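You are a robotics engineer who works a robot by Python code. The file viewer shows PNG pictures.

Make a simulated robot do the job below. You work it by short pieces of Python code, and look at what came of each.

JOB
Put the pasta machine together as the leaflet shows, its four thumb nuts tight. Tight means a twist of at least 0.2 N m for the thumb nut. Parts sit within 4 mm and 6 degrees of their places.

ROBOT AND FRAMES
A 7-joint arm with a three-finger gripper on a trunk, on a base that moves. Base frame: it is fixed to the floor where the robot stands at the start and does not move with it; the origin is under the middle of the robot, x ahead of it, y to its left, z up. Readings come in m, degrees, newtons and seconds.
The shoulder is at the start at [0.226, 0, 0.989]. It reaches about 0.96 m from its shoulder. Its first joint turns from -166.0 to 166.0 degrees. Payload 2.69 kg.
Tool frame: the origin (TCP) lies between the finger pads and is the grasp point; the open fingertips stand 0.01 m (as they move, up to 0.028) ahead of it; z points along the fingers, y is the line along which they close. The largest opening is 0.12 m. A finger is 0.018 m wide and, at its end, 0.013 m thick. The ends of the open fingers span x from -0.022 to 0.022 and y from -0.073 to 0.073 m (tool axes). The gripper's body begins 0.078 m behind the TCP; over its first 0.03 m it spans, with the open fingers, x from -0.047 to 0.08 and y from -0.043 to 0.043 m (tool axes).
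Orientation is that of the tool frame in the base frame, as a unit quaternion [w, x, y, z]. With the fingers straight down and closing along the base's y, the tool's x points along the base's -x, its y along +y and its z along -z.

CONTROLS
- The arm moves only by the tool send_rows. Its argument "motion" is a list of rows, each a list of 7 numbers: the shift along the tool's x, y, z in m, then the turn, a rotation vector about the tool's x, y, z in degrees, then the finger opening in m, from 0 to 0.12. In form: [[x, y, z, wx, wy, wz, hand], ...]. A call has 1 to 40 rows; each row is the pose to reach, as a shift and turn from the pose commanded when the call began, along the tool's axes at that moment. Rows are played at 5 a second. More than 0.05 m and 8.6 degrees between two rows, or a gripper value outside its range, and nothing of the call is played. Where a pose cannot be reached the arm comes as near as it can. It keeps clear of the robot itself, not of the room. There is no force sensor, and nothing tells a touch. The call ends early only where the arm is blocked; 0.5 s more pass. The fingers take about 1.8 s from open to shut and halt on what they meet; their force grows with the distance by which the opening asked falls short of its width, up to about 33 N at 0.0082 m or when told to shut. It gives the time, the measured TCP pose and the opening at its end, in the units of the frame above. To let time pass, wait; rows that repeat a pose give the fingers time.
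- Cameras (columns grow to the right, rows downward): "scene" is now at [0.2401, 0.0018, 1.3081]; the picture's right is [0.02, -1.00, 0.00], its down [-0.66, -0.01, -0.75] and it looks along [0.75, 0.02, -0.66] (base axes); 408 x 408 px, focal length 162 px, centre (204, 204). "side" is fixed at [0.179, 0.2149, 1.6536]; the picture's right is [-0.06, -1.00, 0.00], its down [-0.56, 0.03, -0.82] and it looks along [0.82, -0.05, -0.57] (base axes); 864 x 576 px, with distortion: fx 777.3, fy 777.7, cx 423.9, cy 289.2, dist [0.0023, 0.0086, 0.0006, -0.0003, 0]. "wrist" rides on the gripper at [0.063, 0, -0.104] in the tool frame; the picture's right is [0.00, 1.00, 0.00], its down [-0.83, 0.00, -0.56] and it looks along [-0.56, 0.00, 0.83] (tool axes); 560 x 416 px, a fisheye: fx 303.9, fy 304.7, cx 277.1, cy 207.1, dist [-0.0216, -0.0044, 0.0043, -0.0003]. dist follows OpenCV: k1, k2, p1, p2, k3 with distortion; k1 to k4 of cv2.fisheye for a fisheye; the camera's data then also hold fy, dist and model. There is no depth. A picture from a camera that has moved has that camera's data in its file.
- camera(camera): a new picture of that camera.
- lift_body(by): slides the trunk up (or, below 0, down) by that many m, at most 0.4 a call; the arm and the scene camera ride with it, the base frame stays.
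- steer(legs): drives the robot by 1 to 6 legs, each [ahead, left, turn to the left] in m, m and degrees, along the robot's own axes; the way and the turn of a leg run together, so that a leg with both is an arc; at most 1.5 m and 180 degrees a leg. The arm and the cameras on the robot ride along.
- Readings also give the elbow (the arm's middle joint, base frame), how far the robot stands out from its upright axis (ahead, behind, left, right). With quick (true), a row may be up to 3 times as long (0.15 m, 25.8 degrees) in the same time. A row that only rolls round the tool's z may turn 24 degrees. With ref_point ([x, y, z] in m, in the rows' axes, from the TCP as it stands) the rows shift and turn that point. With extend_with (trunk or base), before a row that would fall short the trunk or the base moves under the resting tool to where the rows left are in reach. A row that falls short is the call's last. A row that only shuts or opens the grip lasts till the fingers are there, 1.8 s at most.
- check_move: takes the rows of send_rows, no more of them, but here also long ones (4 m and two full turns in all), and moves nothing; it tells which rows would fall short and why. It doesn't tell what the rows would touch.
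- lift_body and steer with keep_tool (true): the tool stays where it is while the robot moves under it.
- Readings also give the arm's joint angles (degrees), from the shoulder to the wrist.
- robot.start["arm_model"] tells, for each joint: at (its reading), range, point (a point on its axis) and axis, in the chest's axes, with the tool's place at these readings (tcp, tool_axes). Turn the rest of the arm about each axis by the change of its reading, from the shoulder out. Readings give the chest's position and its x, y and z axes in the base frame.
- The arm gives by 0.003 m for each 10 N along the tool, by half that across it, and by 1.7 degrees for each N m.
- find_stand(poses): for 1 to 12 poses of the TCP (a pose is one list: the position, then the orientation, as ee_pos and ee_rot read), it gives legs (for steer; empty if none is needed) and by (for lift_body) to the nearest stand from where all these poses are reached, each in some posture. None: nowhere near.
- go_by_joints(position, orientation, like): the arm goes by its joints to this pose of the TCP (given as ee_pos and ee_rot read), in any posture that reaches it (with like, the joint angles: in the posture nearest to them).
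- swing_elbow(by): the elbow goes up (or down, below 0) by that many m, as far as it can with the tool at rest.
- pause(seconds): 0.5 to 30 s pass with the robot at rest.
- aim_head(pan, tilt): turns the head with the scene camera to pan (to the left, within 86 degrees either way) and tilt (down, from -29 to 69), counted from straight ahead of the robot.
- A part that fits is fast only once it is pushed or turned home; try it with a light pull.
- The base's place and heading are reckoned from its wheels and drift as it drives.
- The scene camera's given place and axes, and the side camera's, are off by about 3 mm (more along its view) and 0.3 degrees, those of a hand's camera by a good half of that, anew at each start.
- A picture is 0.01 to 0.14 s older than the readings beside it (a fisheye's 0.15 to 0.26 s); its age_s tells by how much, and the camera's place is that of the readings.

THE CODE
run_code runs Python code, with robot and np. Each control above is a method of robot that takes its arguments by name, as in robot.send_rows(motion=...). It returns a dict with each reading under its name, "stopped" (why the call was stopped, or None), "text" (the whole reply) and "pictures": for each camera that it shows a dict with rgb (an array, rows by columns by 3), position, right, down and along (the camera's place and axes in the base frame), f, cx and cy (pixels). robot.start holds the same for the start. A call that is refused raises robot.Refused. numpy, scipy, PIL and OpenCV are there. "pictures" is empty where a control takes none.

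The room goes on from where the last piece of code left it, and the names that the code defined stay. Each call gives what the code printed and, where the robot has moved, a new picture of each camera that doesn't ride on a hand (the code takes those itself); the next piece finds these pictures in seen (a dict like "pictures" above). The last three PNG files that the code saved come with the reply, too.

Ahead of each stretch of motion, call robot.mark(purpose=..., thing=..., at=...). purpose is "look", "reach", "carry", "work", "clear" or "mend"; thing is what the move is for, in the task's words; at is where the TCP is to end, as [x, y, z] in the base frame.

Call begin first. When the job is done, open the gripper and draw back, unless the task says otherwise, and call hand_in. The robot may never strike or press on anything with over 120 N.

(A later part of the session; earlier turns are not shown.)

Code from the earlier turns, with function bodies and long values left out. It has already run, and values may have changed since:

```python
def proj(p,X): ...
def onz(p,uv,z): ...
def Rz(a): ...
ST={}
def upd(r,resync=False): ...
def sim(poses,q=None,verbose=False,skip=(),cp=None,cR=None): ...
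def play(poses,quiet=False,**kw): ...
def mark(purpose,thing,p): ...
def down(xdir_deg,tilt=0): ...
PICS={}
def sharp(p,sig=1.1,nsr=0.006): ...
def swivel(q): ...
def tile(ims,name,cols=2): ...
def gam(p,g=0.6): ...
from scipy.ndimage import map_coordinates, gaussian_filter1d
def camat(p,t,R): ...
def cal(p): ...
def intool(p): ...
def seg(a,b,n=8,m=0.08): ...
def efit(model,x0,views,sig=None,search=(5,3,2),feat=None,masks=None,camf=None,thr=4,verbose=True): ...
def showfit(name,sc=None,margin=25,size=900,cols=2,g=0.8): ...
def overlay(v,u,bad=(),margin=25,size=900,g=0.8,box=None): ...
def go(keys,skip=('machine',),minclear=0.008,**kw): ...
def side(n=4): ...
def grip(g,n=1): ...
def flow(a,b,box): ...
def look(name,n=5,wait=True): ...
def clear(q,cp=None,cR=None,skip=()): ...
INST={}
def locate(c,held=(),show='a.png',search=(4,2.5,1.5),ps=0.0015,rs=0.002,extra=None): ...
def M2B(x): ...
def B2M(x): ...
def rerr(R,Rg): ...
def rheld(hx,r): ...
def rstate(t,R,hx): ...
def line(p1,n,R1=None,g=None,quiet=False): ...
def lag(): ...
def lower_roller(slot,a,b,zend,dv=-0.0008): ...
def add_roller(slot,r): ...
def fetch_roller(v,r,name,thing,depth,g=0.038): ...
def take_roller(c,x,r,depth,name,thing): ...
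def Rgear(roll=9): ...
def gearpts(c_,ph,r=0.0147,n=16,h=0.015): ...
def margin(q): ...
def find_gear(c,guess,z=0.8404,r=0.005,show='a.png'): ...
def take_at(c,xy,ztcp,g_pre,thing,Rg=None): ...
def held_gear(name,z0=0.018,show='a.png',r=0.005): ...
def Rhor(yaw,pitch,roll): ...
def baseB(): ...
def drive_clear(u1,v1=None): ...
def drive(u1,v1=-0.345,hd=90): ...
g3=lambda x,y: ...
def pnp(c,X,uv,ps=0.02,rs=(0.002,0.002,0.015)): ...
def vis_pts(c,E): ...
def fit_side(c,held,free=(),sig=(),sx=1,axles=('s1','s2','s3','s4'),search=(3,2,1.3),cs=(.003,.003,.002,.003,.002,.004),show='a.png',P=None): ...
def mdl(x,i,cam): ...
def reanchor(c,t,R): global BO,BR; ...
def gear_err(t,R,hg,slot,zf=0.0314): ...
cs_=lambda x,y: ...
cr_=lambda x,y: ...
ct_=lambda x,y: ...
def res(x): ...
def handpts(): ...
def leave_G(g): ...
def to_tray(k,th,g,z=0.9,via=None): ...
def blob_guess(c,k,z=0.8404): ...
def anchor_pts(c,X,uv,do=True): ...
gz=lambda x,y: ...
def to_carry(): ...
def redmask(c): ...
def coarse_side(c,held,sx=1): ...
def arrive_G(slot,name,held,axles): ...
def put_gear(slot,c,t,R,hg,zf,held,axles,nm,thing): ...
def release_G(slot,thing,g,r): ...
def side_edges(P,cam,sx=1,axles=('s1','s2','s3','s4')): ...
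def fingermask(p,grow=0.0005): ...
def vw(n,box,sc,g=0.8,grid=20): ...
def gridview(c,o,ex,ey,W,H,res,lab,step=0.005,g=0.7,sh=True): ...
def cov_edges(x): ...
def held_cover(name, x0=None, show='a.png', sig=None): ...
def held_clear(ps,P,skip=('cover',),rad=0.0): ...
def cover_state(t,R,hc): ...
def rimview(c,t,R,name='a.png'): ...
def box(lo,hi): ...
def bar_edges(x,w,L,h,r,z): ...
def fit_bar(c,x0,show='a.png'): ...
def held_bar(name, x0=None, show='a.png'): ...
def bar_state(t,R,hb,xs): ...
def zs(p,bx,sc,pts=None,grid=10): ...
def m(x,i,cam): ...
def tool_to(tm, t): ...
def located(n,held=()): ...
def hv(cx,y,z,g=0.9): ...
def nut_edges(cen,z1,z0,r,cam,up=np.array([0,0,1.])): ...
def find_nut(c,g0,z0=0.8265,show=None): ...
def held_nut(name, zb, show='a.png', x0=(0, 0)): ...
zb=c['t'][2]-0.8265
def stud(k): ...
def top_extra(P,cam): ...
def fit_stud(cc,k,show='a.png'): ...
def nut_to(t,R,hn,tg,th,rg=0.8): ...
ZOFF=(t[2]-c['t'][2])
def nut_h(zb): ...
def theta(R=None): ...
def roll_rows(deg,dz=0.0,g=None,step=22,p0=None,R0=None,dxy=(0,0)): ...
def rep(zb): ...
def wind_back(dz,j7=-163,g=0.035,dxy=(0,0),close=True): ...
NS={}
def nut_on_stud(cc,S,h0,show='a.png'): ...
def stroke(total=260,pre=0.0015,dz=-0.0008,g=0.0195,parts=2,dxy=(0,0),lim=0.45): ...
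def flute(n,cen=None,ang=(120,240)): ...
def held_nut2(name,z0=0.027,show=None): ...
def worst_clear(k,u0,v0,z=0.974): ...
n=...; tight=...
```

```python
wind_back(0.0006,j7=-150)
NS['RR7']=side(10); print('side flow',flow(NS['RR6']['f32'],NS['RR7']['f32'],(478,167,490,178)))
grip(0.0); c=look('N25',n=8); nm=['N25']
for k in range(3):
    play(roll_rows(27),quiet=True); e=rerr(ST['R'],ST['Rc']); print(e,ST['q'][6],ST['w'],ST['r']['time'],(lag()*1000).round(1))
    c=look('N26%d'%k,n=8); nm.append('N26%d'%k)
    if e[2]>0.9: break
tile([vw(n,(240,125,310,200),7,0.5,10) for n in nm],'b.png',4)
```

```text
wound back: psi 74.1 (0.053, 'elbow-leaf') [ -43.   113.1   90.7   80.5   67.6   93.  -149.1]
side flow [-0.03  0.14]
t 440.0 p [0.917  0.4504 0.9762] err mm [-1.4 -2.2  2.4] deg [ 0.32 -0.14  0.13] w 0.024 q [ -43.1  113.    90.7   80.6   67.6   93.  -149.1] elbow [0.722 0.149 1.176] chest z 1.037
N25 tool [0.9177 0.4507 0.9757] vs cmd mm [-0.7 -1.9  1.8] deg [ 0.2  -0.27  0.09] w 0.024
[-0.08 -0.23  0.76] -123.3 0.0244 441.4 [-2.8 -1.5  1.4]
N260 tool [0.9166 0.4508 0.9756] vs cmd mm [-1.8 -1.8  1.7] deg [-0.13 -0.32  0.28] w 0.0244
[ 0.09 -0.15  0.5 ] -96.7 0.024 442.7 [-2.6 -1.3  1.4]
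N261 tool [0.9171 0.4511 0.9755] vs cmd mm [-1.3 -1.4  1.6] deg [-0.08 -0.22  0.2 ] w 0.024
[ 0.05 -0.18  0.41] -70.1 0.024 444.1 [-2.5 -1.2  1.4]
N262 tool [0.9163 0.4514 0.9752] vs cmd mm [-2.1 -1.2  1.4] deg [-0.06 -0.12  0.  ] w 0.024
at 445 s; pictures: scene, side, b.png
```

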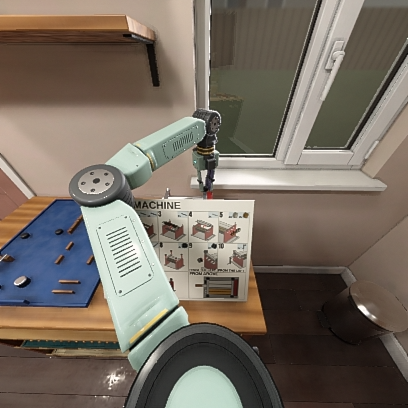

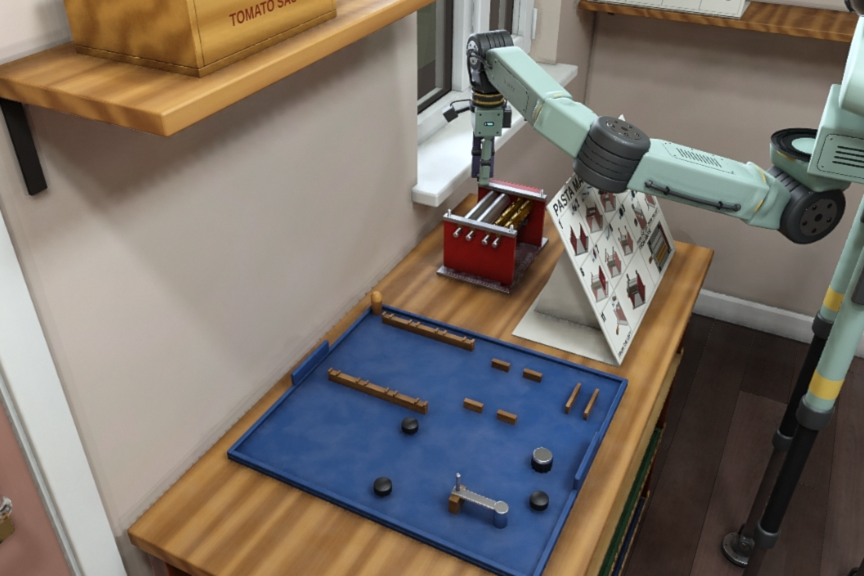

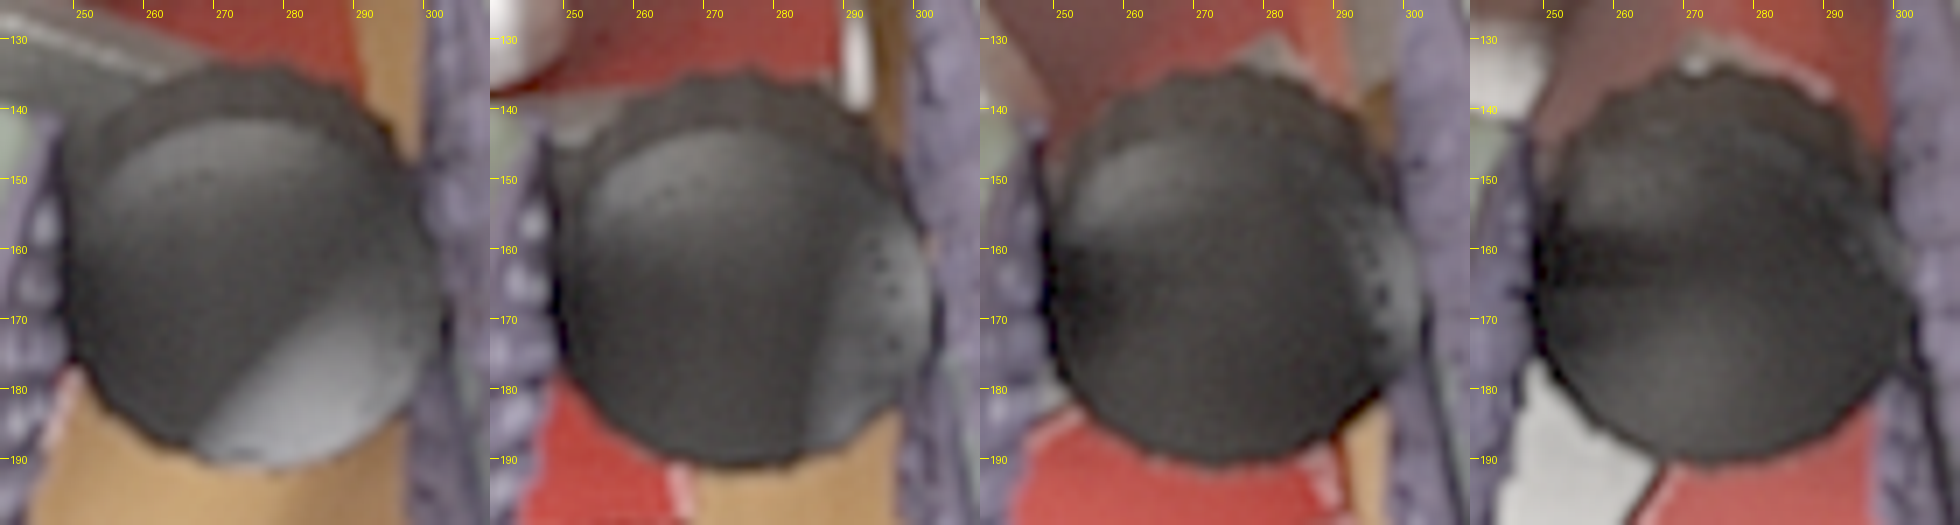

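```python
from scipy.ndimage import gaussian_filter1d as gf
def outline(n):
    p=PICS[n]; ci=intool(p); x=held_nut2(n); out=[]
    for z,a in ((x[2],np.arange(-48,48,1.0)),(x[2]-0.012,np.arange(128,232,1.0))):
        rr=np.arange(0.0110,0.0138,0.00005); A=np.radians(a)
        X=np.stack([x[0]+rr[:,None]*np.cos(A),x[1]+rr[:,None]*np.sin(A),np.full((len(rr),len(a)),z)],-1); u=proj(ci,X.reshape(-1,3)).reshape(len(rr),len(a),2)
        im=np.stack([map_coordinates(p['f32'][...,k],[u[...,1],u[...,0]],order=3) for k in range(3)],-1)
        g=np.linalg.norm(gf(im,3,axis=0,order=1,mode='nearest'),axis=-1); g=gf(g,1.0,axis=1); w=np.maximum(g-0.6*g.max(0),0); r=(w*rr[:,None]).sum(0)/w.sum(0); st=np.minimum(g.max(0),0.8)
        r=r-gf(r*st,9)/gf(st,9); out.append((a,np.clip(r,-0.0003,0.0003),st))
    return out
O={n:outline(n) for n in ('N17','N180','N181','N182','N19','N20','N21','N22','N23','N240','N241','N25','N260','N261','N262')}
def amp(o,N): return sum((r*st*np.exp(1j*N*np.radians(a))).sum() for a,r,st in o)/sum(st.sum() for a,r,st in o)
print([(N,round(np.mean([abs(amp(o,N)) for o in O.values()])*1e6)) for N in range(12,32)])
Nf=max(range(12,32),key=lambda N:np.mean([abs(amp(o,N)) for o in O.values()]))
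for n,o in O.items():
    z=amp(o,Nf); th=theta(cal(n)['Rt']); print(n,'theta %.1f'%th,'phase in tool %.1f'%((np.degrees(np.angle(z))/Nf)%(360/Nf)),'in bench %.1f'%((np.degrees(np.angle(z))/Nf-th)%(360/Nf)),'amp %.0f'%(abs(z)*1e6))
```

```text
[(12, 19), (13, 22), (14, 22), (15, 28), (16, 37), (17, 26), (18, 46), (19, 28), (20, 23), (21, 19), (22, 15), (23, 12), (24, 14), (25, 11), (26, 13), (27, 11), (28, 9), (29, 13), (30, 10), (31, 11)]
N17 theta -158.5 phase in tool 9.4 in bench 7.9 amp 47
N180 theta -166.4 phase in tool 8.5 in bench 14.9 amp 37
N181 theta -174.5 phase in tool 9.7 in bench 4.3 amp 68
N182 theta 177.3 phase in tool 8.9 in bench 11.6 amp 73
N19 theta 37.4 phase in tool 8.2 in bench 10.8 amp 49
N20 theta 56.8 phase in tool 9.4 in bench 12.6 amp 46
N21 theta -142.8 phase in tool 11.4 in bench 14.1 amp 30
N22 theta 140.9 phase in tool 8.9 in bench 8.0 amp 52
N23 theta 57.2 phase in tool 9.8 in bench 12.6 amp 50
N240 theta 48.1 phase in tool 7.2 in bench 19.1 amp 61
N241 theta 39.0 phase in tool 7.3 in bench 8.3 amp 53
N25 theta -159.2 phase in tool 7.9 in bench 7.0 amp 20
N260 theta 174.0 phase in tool 6.5 in bench 12.4 amp 28
N261 theta 147.0 phase in tool 2.7 in bench 15.8 amp 26
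N262 theta 119.8 phase in tool 2.5 in bench 2.8 amp 50
at 445 s; pictures: none, as the robot has not moved
```

```python
def phase(n):
    z=amp(outline(n),18); th=theta(cal(n)['Rt']); a=np.degrees(np.angle(z))/18; print('   theta %.1f'%th,'phase in tool %.1f'%(a%20),'in bench %.1f'%((a-th)%20),'amp %.0f'%(abs(z)*1e6)); return a%20,(a-th)%20
for k in range(2):
    play(roll_rows(30),quiet=True); e=rerr(ST['R'],ST['Rc']); print(e,ST['q'][6],ST['w'],ST['r']['time'],(lag()*1000).round(1),clear(ST['q'],skip=('machine',)))
    c=look('N27%d'%k,n=8); phase('N27%d'%k)
    if e[2]>1.0: break
```

```text
[ 0.25 -0.05  0.39] -40.6 0.0247 445.4 [-2.4 -1.1  2.4] (0.015, 'elbow-leaf')
N270 tool [0.9166 0.4518 0.9753] vs cmd mm [-1.8 -0.7  1.5] deg [ 0.19  0.09 -0.08] w 0.0247
   theta 89.7 phase in tool 14.7 in bench 5.0 amp 34
[ 0.17 -0.33  0.67] -11.0 0.0247 446.6 [-2.4 -1.3  2.3] (0.009, 'elbow-leaf')
N271 tool [0.917  0.4517 0.976 ] vs cmd mm [-1.4 -0.9  2.2] deg [ 0.28 -0.22  0.22] w 0.0247
   theta 60.0 phase in tool 12.4 in bench 12.5 amp 36
at 447 s; pictures: scene, side
```

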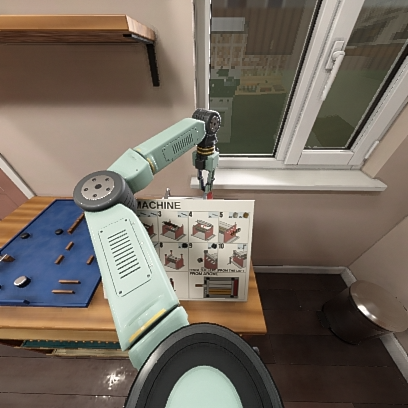

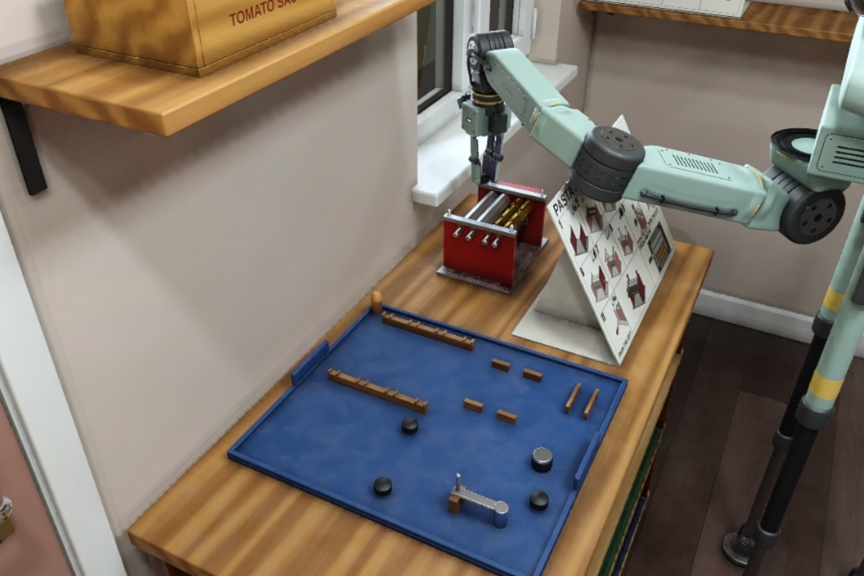

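```python
wind_back(0.0004,j7=-166)
NS['RR8']=side(12)
for a,b in (('RR1','RR2'),('RR2','RR3'),('RR3','RR5'),('RR5','RR6'),('RR6','RR7'),('RR7','RR8'),('RR6','RR8')):
    print(a,b,flow(NS[a]['f32'],NS[b]['f32'],(479,168,489,178)),flow(NS[a]['f32'],NS[b]['f32'],(495,185,545,200)))
def prof(k,x0=484,x1=488): return NS[k]['f32'][168:184,x0:x1].mean((1,2))
for k in NS: print(k,prof(k).round(0))
c=look('N28',n=8); phase('N28')
tile([zs(gam(sharp(NS[k],0.9,0.01),0.6),(468,162,498,190),14) for k in ('RR5','RR6','RR7','RR8')],'a.png',4)
```

```text
wound back: psi 72.3 (0.057, 'fore-leaf') [ -43.   114.2   92.1   80.5   66.1   92.  -164.4]
RR1 RR2 [0.65 0.22] [0.01 0.01]
RR2 RR3 [0.09 0.37] [0.01 0.01]
RR3 RR5 [-0.23  0.54] [0.01 0.  ]
RR5 RR6 [0.06 0.2 ] [ 0.01 -0.01]
RR6 RR7 [-0.15  0.21] [-0.   -0.01]
RR7 RR8 [ 0.67 -0.03] [-0.    0.02]
RR6 RR8 [-0.07  0.26] [-0.    0.01]
RR1 [114. 114. 116. 121. 107.  60.  26.  26.  28.  21.  17.  16.  24.  71. 141. 170.]
RR2 [114. 114. 115. 121. 116.  78.  33.  21.  23.  19.  16.  15.  21.  55. 118. 161.]
RR3 [114. 114. 115. 119. 119.  95.  44.  22.  23.  19.  17.  16.  17.  42. 101. 147.]
RR4 [113. 114. 114. 116. 121. 107.  58.  25.  23.  24.  17.  16.  16.  38.  91. 134.]
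RR5 [114. 114. 114. 115. 120. 111.  68.  28.  22.  24.  18.  17.  16.  30.  71. 119.]
RR6 [114. 114. 114. 115. 119. 114.  76.  32.  20.  26.  22.  17.  15.  25.  58. 100.]
RR7 [114. 113. 114. 114. 117. 114.  81.  37.  20.  22.  19.  17.  15.  23.  49.  90.]
RR8 [114. 114. 114. 114. 117. 117.  85.  38.  20.  24.  22.  19.  17.  21.  40.  79.]
N28 tool [0.9181 0.4514 0.9745] vs cmd mm [-0.3 -1.2  0.3] deg [ 0.15 -0.43 -0.19] w 0.0352
   theta -143.7 phase in tool 13.5 in bench 17.2 amp 36
at 450 s; pictures: scene, side, a.png
```

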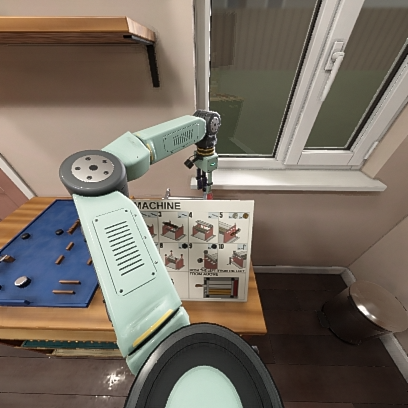

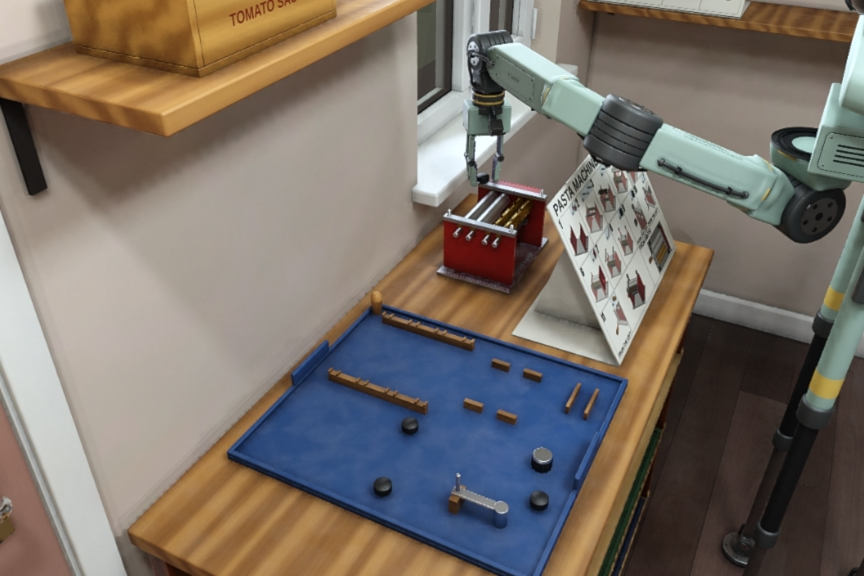

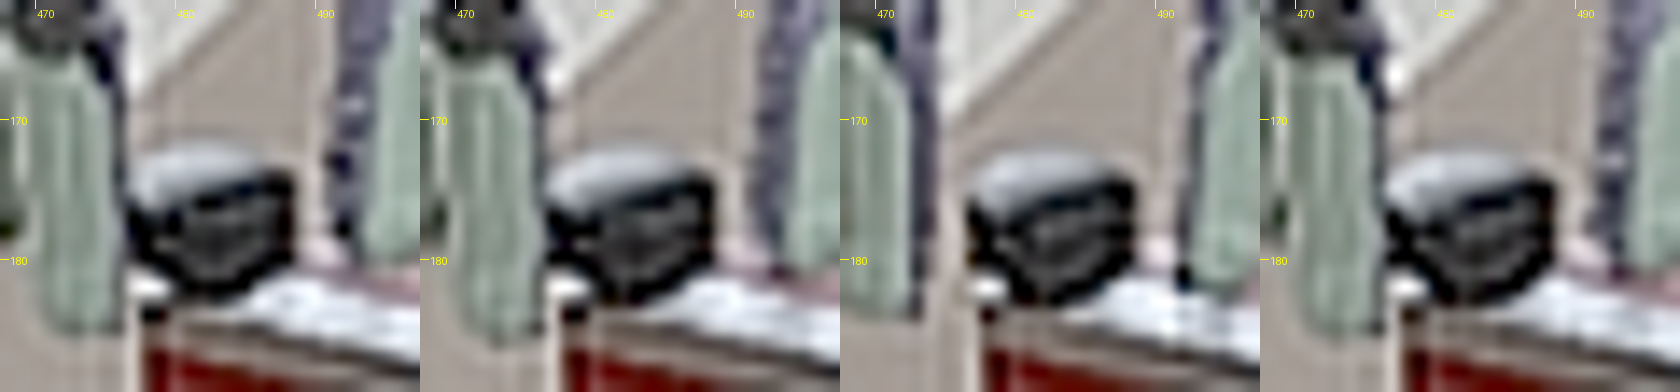

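```python
p1=ST['pc']+[-0.0007,0,0.0005]; play([(p1,ST['Rc'],0.035),(p1,ST['Rc'],0.0)],quiet=True)
c=look('N290',n=10); phase('N290')
for k,a in enumerate((10,10,60,10)):
    play(roll_rows(a,step=12),quiet=True); e=rerr(ST['R'],ST['Rc']); print(a,e,ST['q'][6],ST['w'],ST['r']['time'],(lag()*1000).round(1))
    c=look('N29%d'%(k+1),n=10); phase('N29%d'%(k+1))
tile([vw('N29%d'%k,(240,125,310,200),5.5,0.5,10) for k in range(5)],'b.png',5)
```

```text
N290 tool [0.9185 0.4515 0.9766] vs cmd mm [ 0.8 -1.   1.8] deg [-0.07 -0.55 -0.29] w 0.024
   theta -143.8 phase in tool 7.1 in bench 10.9 amp 4
10 [-0.21 -0.11  0.46] -154.9 0.0237 452.2 [-0.1 -1.   1.7]
N291 tool [0.9176 0.4517 0.9761] vs cmd mm [-0.1 -0.9  1.3] deg [-0.16 -0.2   0.09] w 0.0237
   theta -153.4 phase in tool 18.4 in bench 11.8 amp 10
10 [-0.39 -0.19  0.6 ] -145.4 0.0245 453.2 [-0.4 -2.2  2.2]
N292 tool [0.9175 0.4506 0.976 ] vs cmd mm [-0.3 -1.9  1.3] deg [-0.47 -0.29  0.16] w 0.0245
   theta -163.3 phase in tool 10.5 in bench 13.9 amp 32
60 [-0.24 -0.23  0.41] -86.5 0.024 455.2 [-0.4 -2.   2.4]
N293 tool [0.9172 0.4509 0.9765] vs cmd mm [-0.5 -1.7  1.7] deg [-0.51 -0.18  0.08] w 0.024
   theta 136.6 phase in tool 15.3 in bench 18.7 amp 34
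10 [-0.07 -0.14  0.89] -77.1 0.0246 456.2 [-0.8 -1.5  1.3]
N294 tool [0.9172 0.4509 0.9754] vs cmd mm [-0.5 -1.7  0.7] deg [-0.24 -0.14  0.4 ] w 0.0246
   theta 126.9 phase in tool 3.8 in bench 16.9 amp 52
at 457 s; pictures: scene, side, b.png
```

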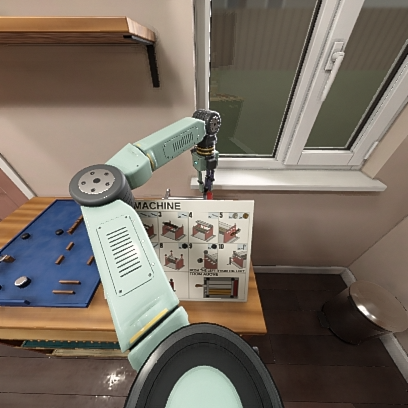

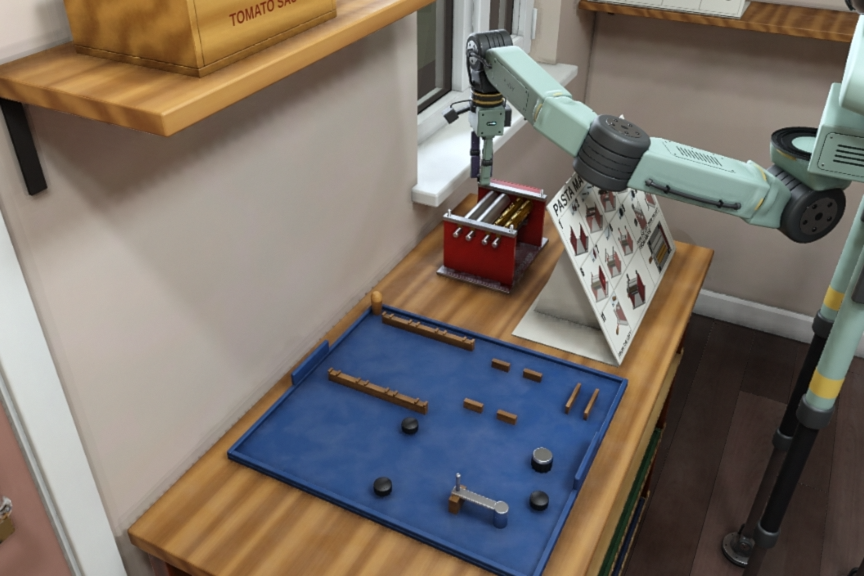

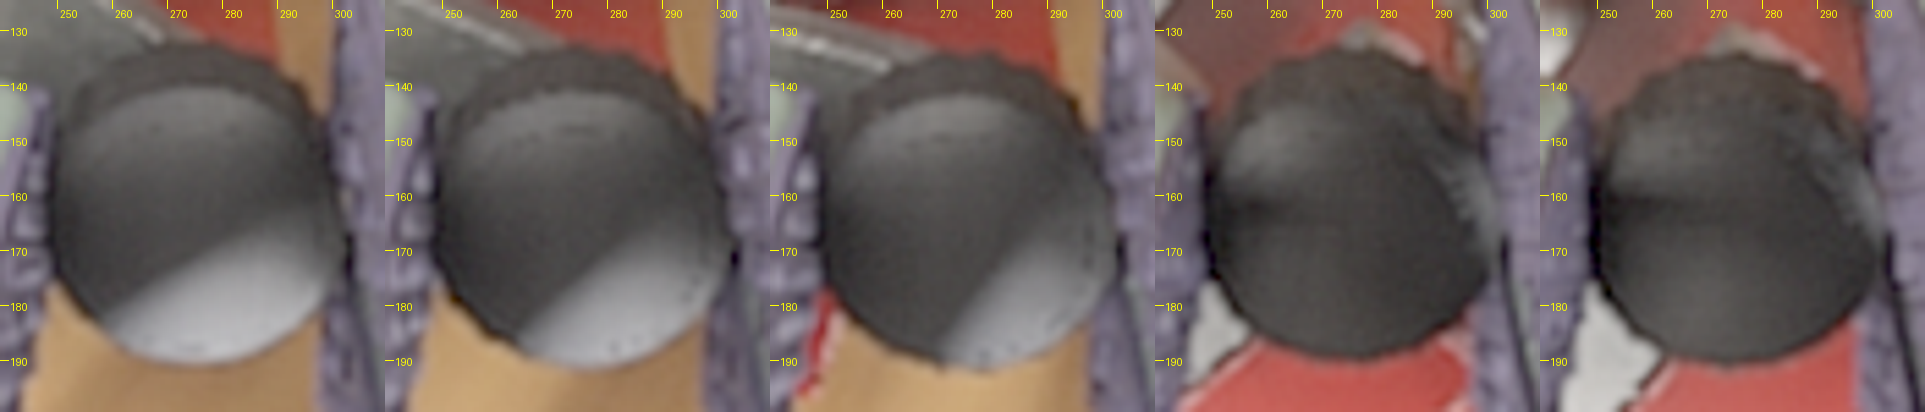

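```python
def nut_model(cen,zu,cam,r=0.0123): return nut_edges(cen,zu+0.0165,zu+0.0045,r,cam)
def find_nut(c,g0,z0=0.8265,show=None):
    x=efit(lambda x,i,cam:nut_model(x[:2],z0,cam,x[2]),[g0[0],g0[1],0.0123],[c],[.004,.004,.0003],search=(5,2.5,1.3),masks=[fingermask(c)])
    if show: showfit(show,size=600,g=0.6)
    return x
def leave_nut(k,th):
    mark('clear','thumb nut',M2B(stud(k))+[0,0,0.06]); p0=ST['pc']
    play([(p0,ST['Rc'],0.036)],quiet=True)
    S=stud(k); INST['nut'+k]=('cyl',[S[0],S[1],0.008],[S[0],S[1],0.0255],0.0125)
    return go([(p0+[0,0,0.035],None,0.036),(p0+[-0.03,0.5*(0.39-p0[1]),0.055],down(th),0.036)],blend=1.0,minclear=0.004)
leave_nut('RR',125)
mark('reach','thumb nut',[0.287,0.088,0.858])
ks=[([0.60,0.38,1.025],down(115),0.036),([0.42,0.24,0.99],down(105),0.036),([0.288,0.095,0.95],down(95),0.036),([0.288,0.089,0.897],None,0.036,0.7)]
go(ks,skip=('machine',))
c=look('P1'); vw('P1',(130,20,420,290),4,0.6,20).save('a.png')
x=find_nut(c,onz(c,(274,140),0.843),show='b.png')
```

```text
rows 4 clear (0.015, 'elbow-leaf', 0) | t 458.5 p [0.8867 0.4194 1.031 ] err mm [-1.  -1.9  1.3] deg [ 0.19 -0.17  0.04] w 0.0359 q [-49.  111.5  79.   82.9  69.5 102.5 -73.7] elbow [0.692 0.125 1.174] chest z 1.037
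rows 23 clear (0.048, 'elbow-leaf', 0) | t 463.6 p [0.2876 0.0877 0.8976] err mm [-0.4 -1.3  0.6] deg [ 0.18 -0.37  0.36] w 0.0359 q [-99.1  96.5  84.9  53.3  87.4  98.1  39.8] elbow [ 0.561 -0.14   1.08 ] chest z 1.037
P1 tool [0.2873 0.0882 0.8977] vs cmd mm [-0.7 -0.8  0.7] deg [ 0.08 -0.28  0.12] w 0.0359
n 32 med px 0.09 x [0.2858 0.0886 0.0122] sd [0.0001 0.0001 0.    ]
at 464 s; pictures: scene, side, a.png, b.png
```

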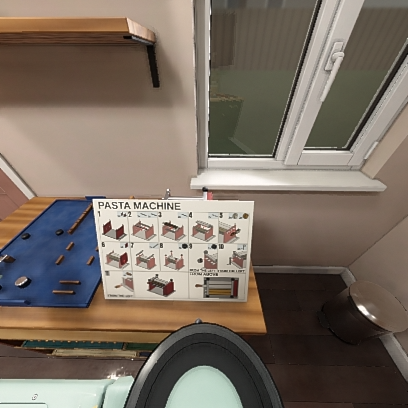

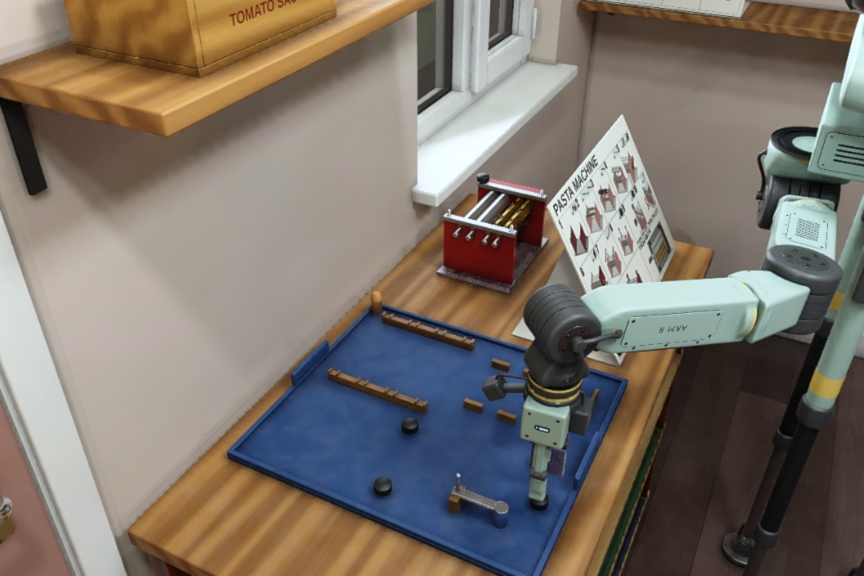

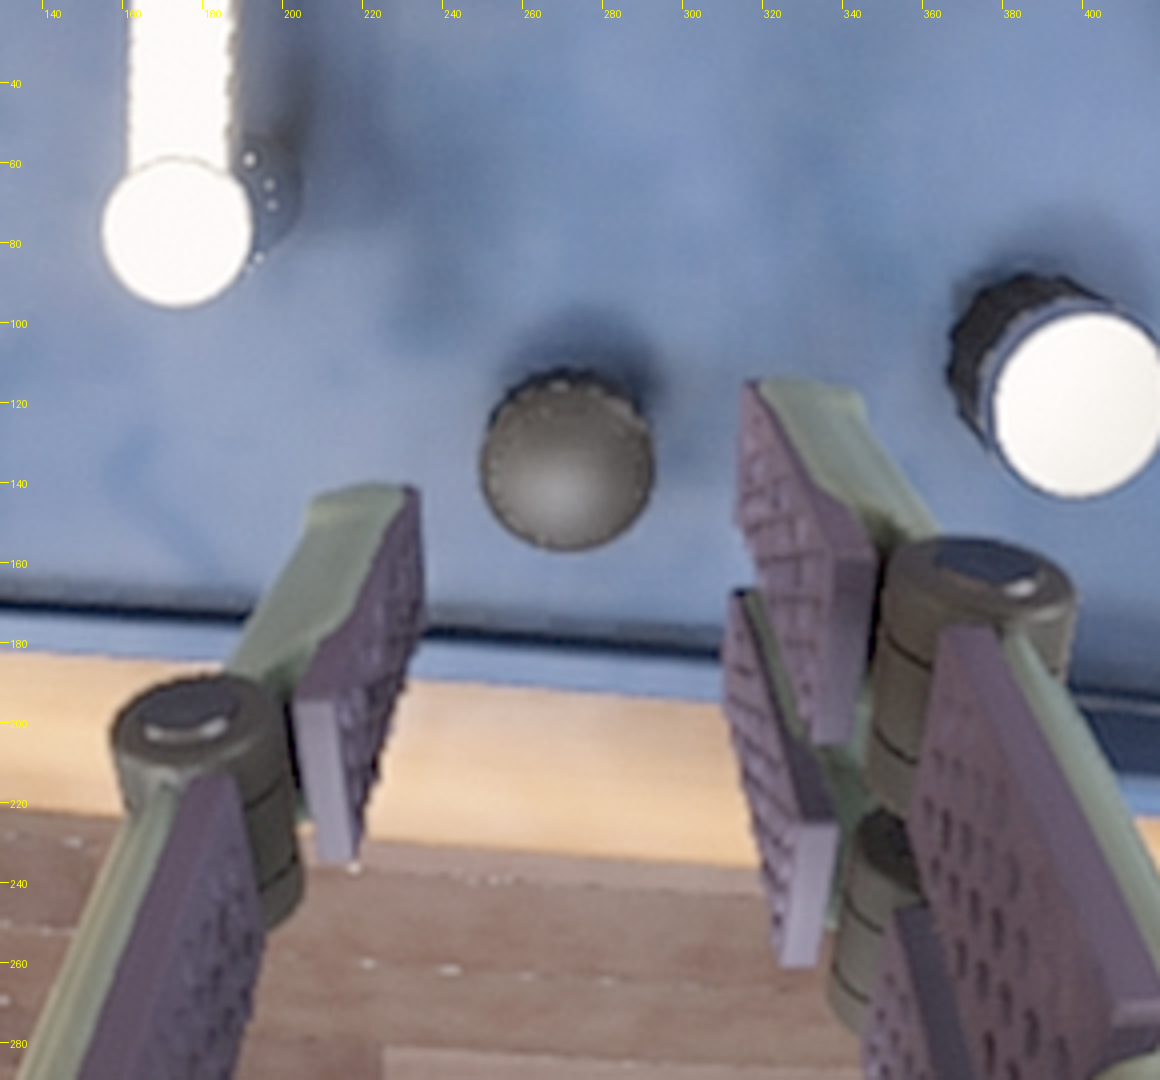

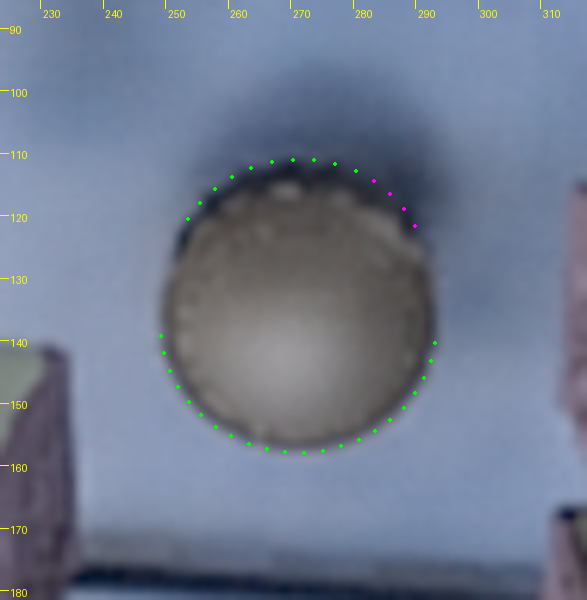

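```python
print('rim',onz(c,(312,182),0.835))
take_at(c,x,0.8578,0.034,'thumb nut',down(95))
c=look('P2'); zb=c['t'][2]-0.8265; hn=held_nut2('P2',zb-0.0045); print(zb,hn); hn=np.array([hn[0],hn[1],zb])
if 0.0235<ST['w']<0.0255:
    K='RF'; S_=M2B(stud(K)); TH0=202
    mark('carry','thumb nut',S_+[0,0,zb-0.008])
    p0=ST['pc']
    ks=[(p0+[0,0.003,0.06],None,None,0.9),([0.44,0.25,1.0],down(120),None),([0.62,0.365,1.025],down(150),None),([0.86,0.345,1.035],down(TH0-5),None),(S_+[0,0,0.030+zb],down(TH0),None,0.7)]
    go(ks,skip=('machine',)); print(swivel(ST['q']),clear(ST['q'],skip=('machine',)))
    HN=[('cyl',[0,0,zb-0.017],[0,0,zb-0.004],0.013)]
    c=look('P3'); h2=held_nut2('P3',zb-0.0045); print(h2); hn[:2]=h2[:2]
    t,R=locate(c,HN,show='b.png',extra=top_extra); cc=camat(c,t,R); Sx=fit_stud(cc,K)
    print('nut underside - stud top mm',((t+R@hn-S_)*1000).round(2),'tilt',rerr(R,down(TH0)))
    vw('P3',(0,0,560,330),2.4,0.8,20).save('c.png')
```

```text
rim [0.3139 0.0589 0.835 ]
rows 5 clear (0.111, 'hand-bench', 4) | t 465.6 p [0.2858 0.0875 0.8578] err mm [-0.7 -1.9  0.7] deg [ 0.2  -0.08 -0.25] w 0.0341 q [-99.7  93.5  86.6  55.1  89.1  94.7  39.6] elbow [ 0.561 -0.145  1.064] chest z 1.037
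t 466.6 p [0.2858 0.0875 0.8577] err mm [-0.7 -1.9  0.6] deg [ 0.2  -0.08 -0.25] w 0.0244 q [-99.8  93.5  86.6  55.1  89.1  94.7  39.6] elbow [ 0.561 -0.145  1.064] chest z 1.037
P2 tool [0.286  0.0879 0.8576] vs cmd mm [-0.5 -1.5  0.5] deg [ 0.04 -0.14 -0.24] w 0.0244
0.03111464504177852 [0.0002 0.0003 0.0267]
rows 25 clear (0.056, 'hand-leaf', 24) | t 472.6 p [0.9158 0.3256 1.0162] err mm [-0.2 -0.3  0.6] deg [ 0.09 -0.21 -0.08] w 0.0244 q [ -59.6  114.3   75.   105.1   62.6   96.8 -162.4] elbow [0.661 0.074 1.192] chest z 1.036
78.24820440739784 (0.043, 'hand-leaf')
P3 tool [0.9157 0.3254 1.0164] vs cmd mm [-0.3 -0.5  0.8] deg [ 0.06 -0.13 -0.41] w 0.0244
[-0.      0.0003  0.0268]
locate: n 62 corr mm [-1.4  0.4 -0.4] deg [ 0.22 -0.1   0.2 ] tool in frame [ 0.0767 -0.0632  0.0819]
stud off the model mm [0.28 0.42]
nut underside - stud top mm [-1.7   0.3  30.42] tilt [ 0.28 -0.23 -0.2 ]
at 473 s; pictures: scene, side, b.png, a.png, c.png
```

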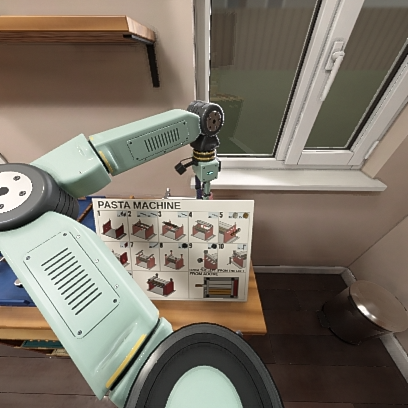

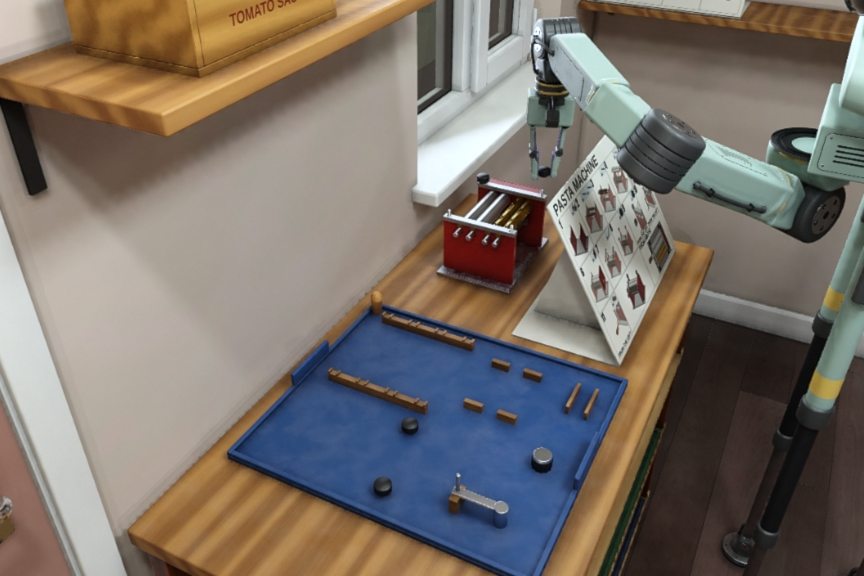

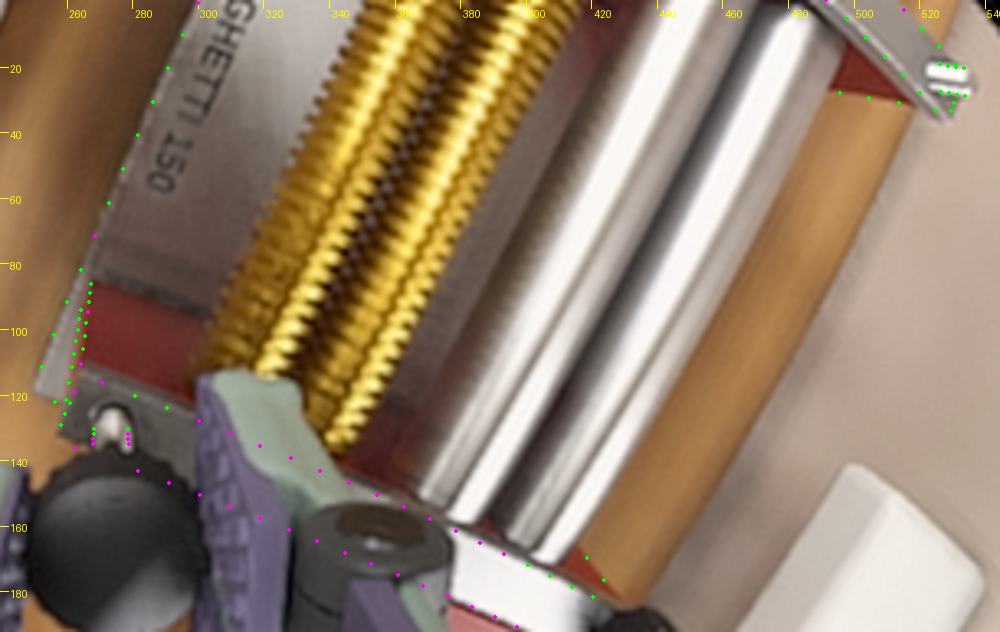

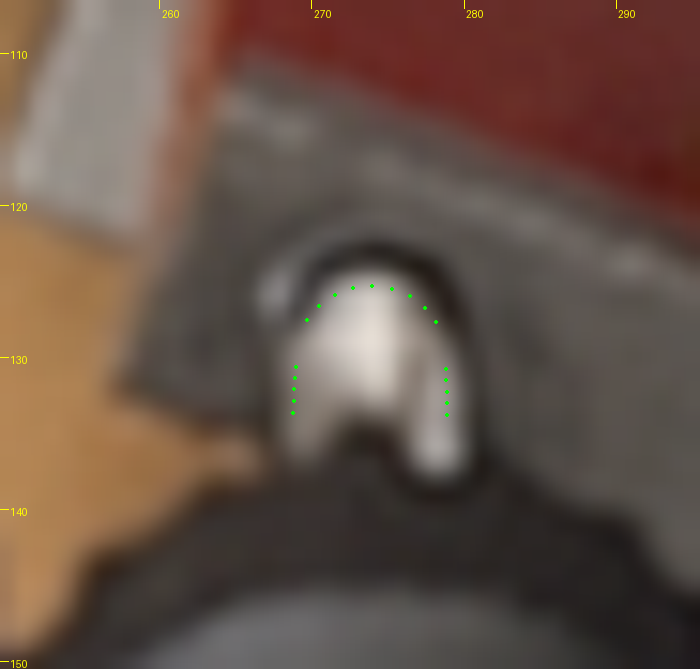

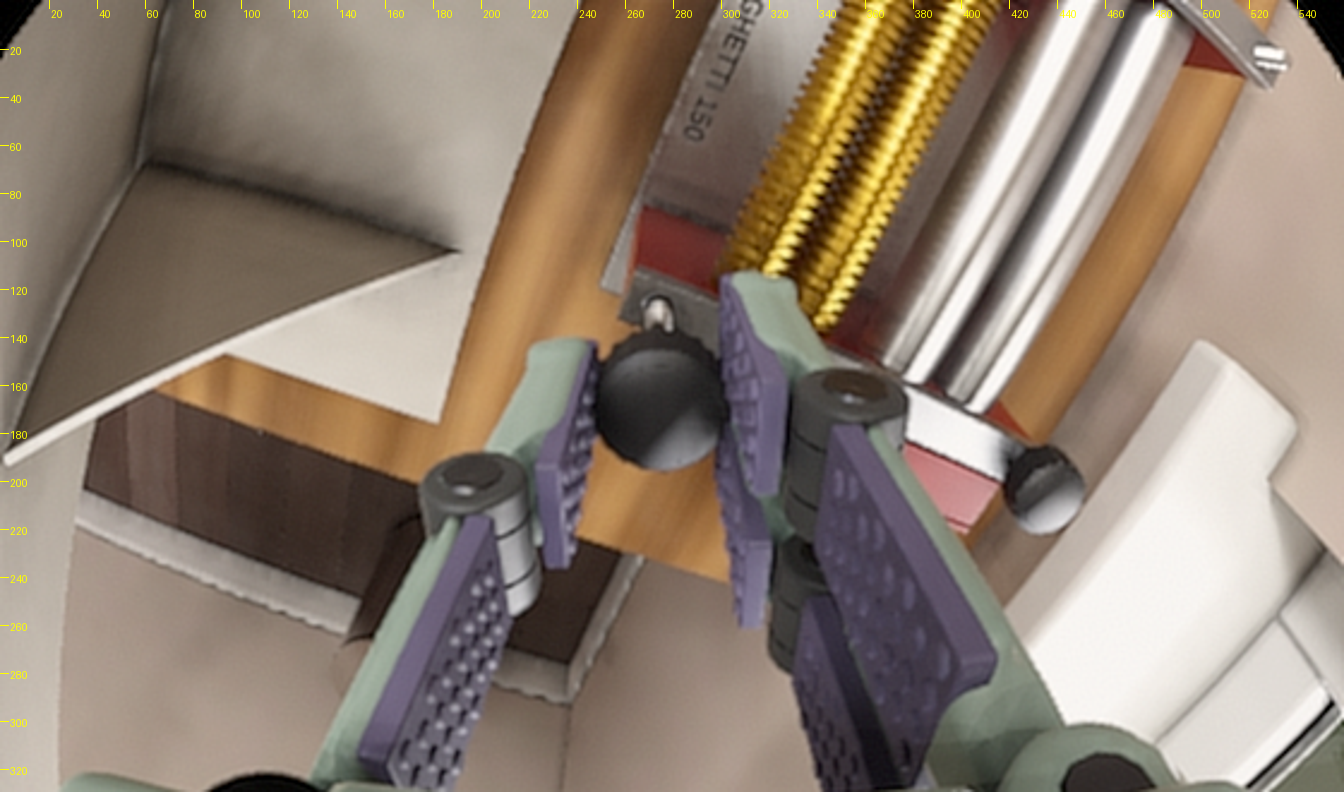

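```python
def put_nut(K,c,t,R,hn,SX,TH0,nm):
    global ZOFF
    reanchor(c,t,R)
    p1,R1=nut_to(t,R,hn,SX+[0,0,0.003],TH0)
    go([(p1+[0,0,0.008],R1,None),(p1,R1,None,0.6)],v=0.014,blend=1.0)
    c=look(nm); t,R=locate(c,HN,show=None,extra=top_extra); e=t+R@hn-SX; print('nut underside - stud top mm',(e*1000).round(2),'tilt',rerr(R,down(TH0)))
    if np.abs(e[:2]).max()>0.0025: return False
    ZOFF=t[2]-c['t'][2]; mark('work','thumb nut',SX+[0,0,hn[2]-0.0124])
    p0=ST['pc']-[e[0],e[1],0]; l0=lag()[2]
    play([(p0+[0,0,-z],ST['Rc'],ST['g']) for z in (0.001,0.003,e[2]+0.002,e[2]+0.005)],quiet=True); rep(hn[2])
    for k in range(3):
        if lag()[2]-l0>0.0016: break
        line(ST['pc']+[0,0,-0.0045 if k==0 else -0.002],2 if k==0 else 1,quiet=True); rep(hn[2])
    return True
SX=S_+[0.0002,0.0002,0]
put_nut(K,c,t,R,hn,SX,TH0,'P4')
c=cal('P4'); t,R=locate(c,HN,show=None,extra=top_extra); cc=camat(c,t,R)
E=seg([0.63,0.221,1.083],[1.04,0.221,1.083],40)[:,:3]; u_=proj(cc,E); overlay(cc,u_[(u_[:,0]>0)&(u_[:,0]<560)],box=(0,0,280,330),size=900).save('a.png')
```

```text
re-anchored by [-1.4  0.4 -0.4] 0.2
rows 5 clear (0.054, 'hand-leaf', 1) | t 474.2 p [0.9152 0.3256 0.99  ] err mm [-1.3 -0.7  1.8] deg [-0.29 -0.16 -0.01] w 0.0244 q [ -59.4  112.9   77.6  107.    64.1   94.6 -163.6] elbow [0.658 0.078 1.185] chest z 1.036
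P4 tool [0.9153 0.3254 0.99  ] vs cmd mm [-1.2 -0.8  1.7] deg [-0.31 -0.26 -0.01] w 0.0244
locate: n 47 corr mm [0.2 1.  0.5] deg [ 0.14 -0.04 -0.08] tool in frame [ 0.0779 -0.0624  0.0563]
nut underside - stud top mm [-0.7   0.47  4.81] tilt [-0.39 -0.12  0.28]
h 0.0066 lag [-1.8  0.4  1. ] rot [-0.29 -0.16  0.22] J7 -164.1 w 0.0244 t 475.9
h 0.0036 lag [-1.9  0.2  2.5] rot [-0.02  0.09  0.1 ] J7 -164.2 w 0.0244 t 476.5
h 0.0036 lag [-1.9  0.2  4.5] rot [ 0.03 -0.02  0.1 ] J7 -164.2 w 0.0244 t 476.9
locate: n 47 corr mm [0.2 1.  0.5] deg [ 0.14 -0.04 -0.08] tool in frame [ 0.0779 -0.0624  0.0563]
at 477 s; pictures: scene, side, a.png
```

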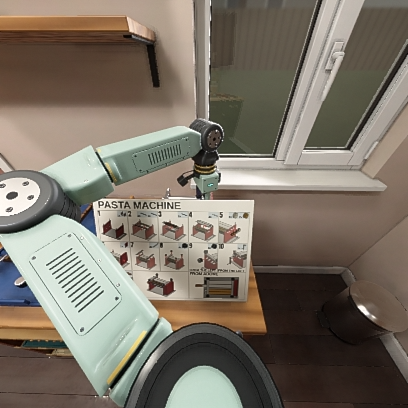

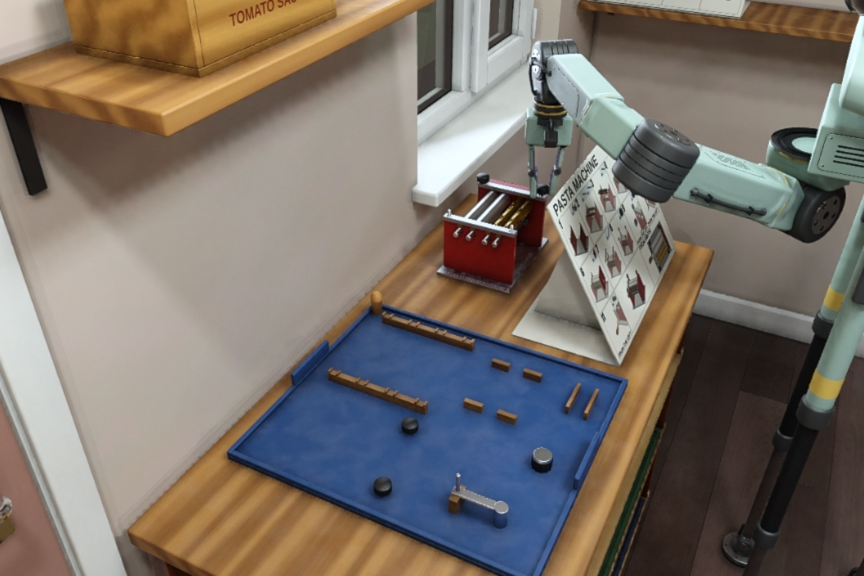

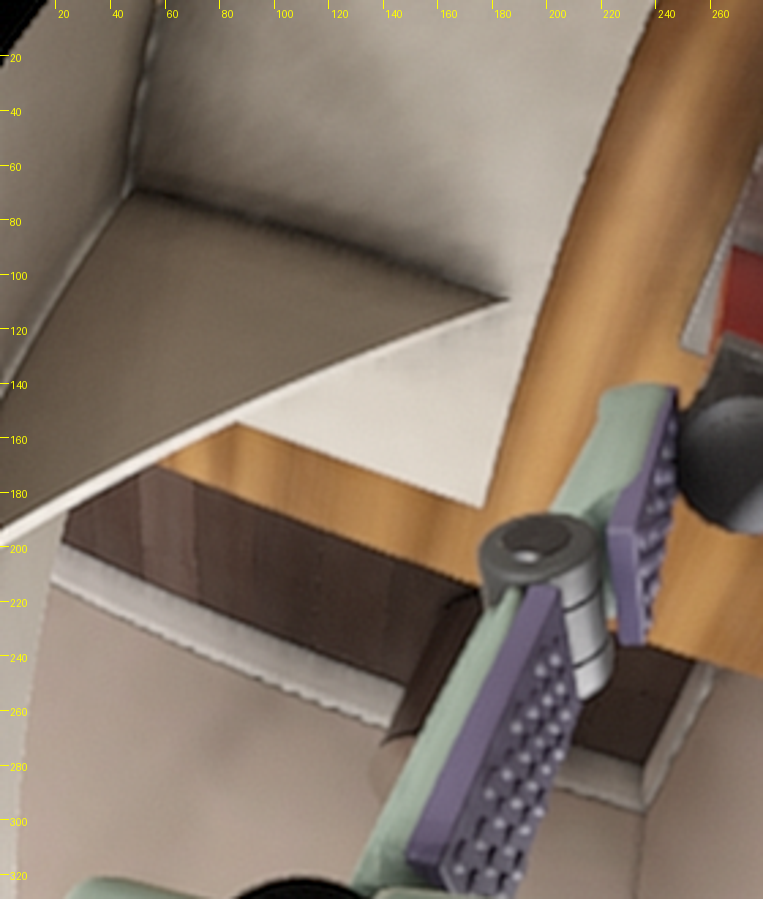

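```python
def spin(deg,dz=0.0,g=None,pre=(),post=()):
    """one call: optional grip rows, a roll about the tool's axis (dz: sinking), optional grip rows"""
    g=ST['g'] if g is None else g; n=int(np.ceil(abs(deg)/23.5))
    rows=[[0,0,0,0,0,0,float(x)] for x in pre]+[[0,0,float(-dz*i/n),0,0,float(deg*i/n),float(g)] for i in range(1,n+1)]+[[0,0,float(-dz),0,0,float(deg),float(x)] for x in post]
    r=robot.send_rows(motion=rows)
    ST['pc']=ST['pc']+ST['Rc'][:,2]*(-dz); ST['Rc']=ST['Rc']@Rz(deg); ST['g']=rows[-1][6]; upd(r)
    if r['stopped']: print('STOPPED',r['stopped'],r['text']); upd(r,True); return False
    return True
def report(tag):
    e=rerr(ST['R'],ST['Rc']); cl=clear(ST['q'],skip=('machine',)); print(tag,'h %.4f'%nut_h(zb),'lag',(lag()*1000).round(1),'twist',e[2],'J7',ST['q'][6],'w',ST['w'],cl,'t',ST['r']['time']); return e[2],cl[0]
print(sim(roll_rows(262),skip=('machine',)))
spin(262); report('stroke 1')
spin(-262,dz=0.0006,g=0.034,pre=(0.034,)); report('back')
NS['RF1']=side(10); c=look('P5',wait=False); h2=held_nut2('P5',zb-0.0045+0.002,show='a.png'); print(h2)
```

```text
(array([-51.8037,  89.5338,  63.5238, 108.7887,  81.5391, 115.    , 126.5195]), np.float64(0.0), (-0.016, 'fore-leaf', 10))
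stroke 1 h 0.0026 lag [-1.5  0.7  3.5] twist 0.09 J7 94.5 w 0.0244 (0.038, 'fore-leaf') t 479.8
back h 0.0002 lag [-1.2 -2.   0.5] twist -0.01 J7 -164.1 w 0.0342 (0.02, 'hand-leaf') t 483.1
P5 tool [0.9165 0.3239 0.9736] vs cmd mm [-0.7 -1.9  1.1] deg [ 0.08 -0.26 -0.06] w 0.0342
[-0.0017  0.0009  0.0285]
at 483 s; pictures: scene, side, a.png
```

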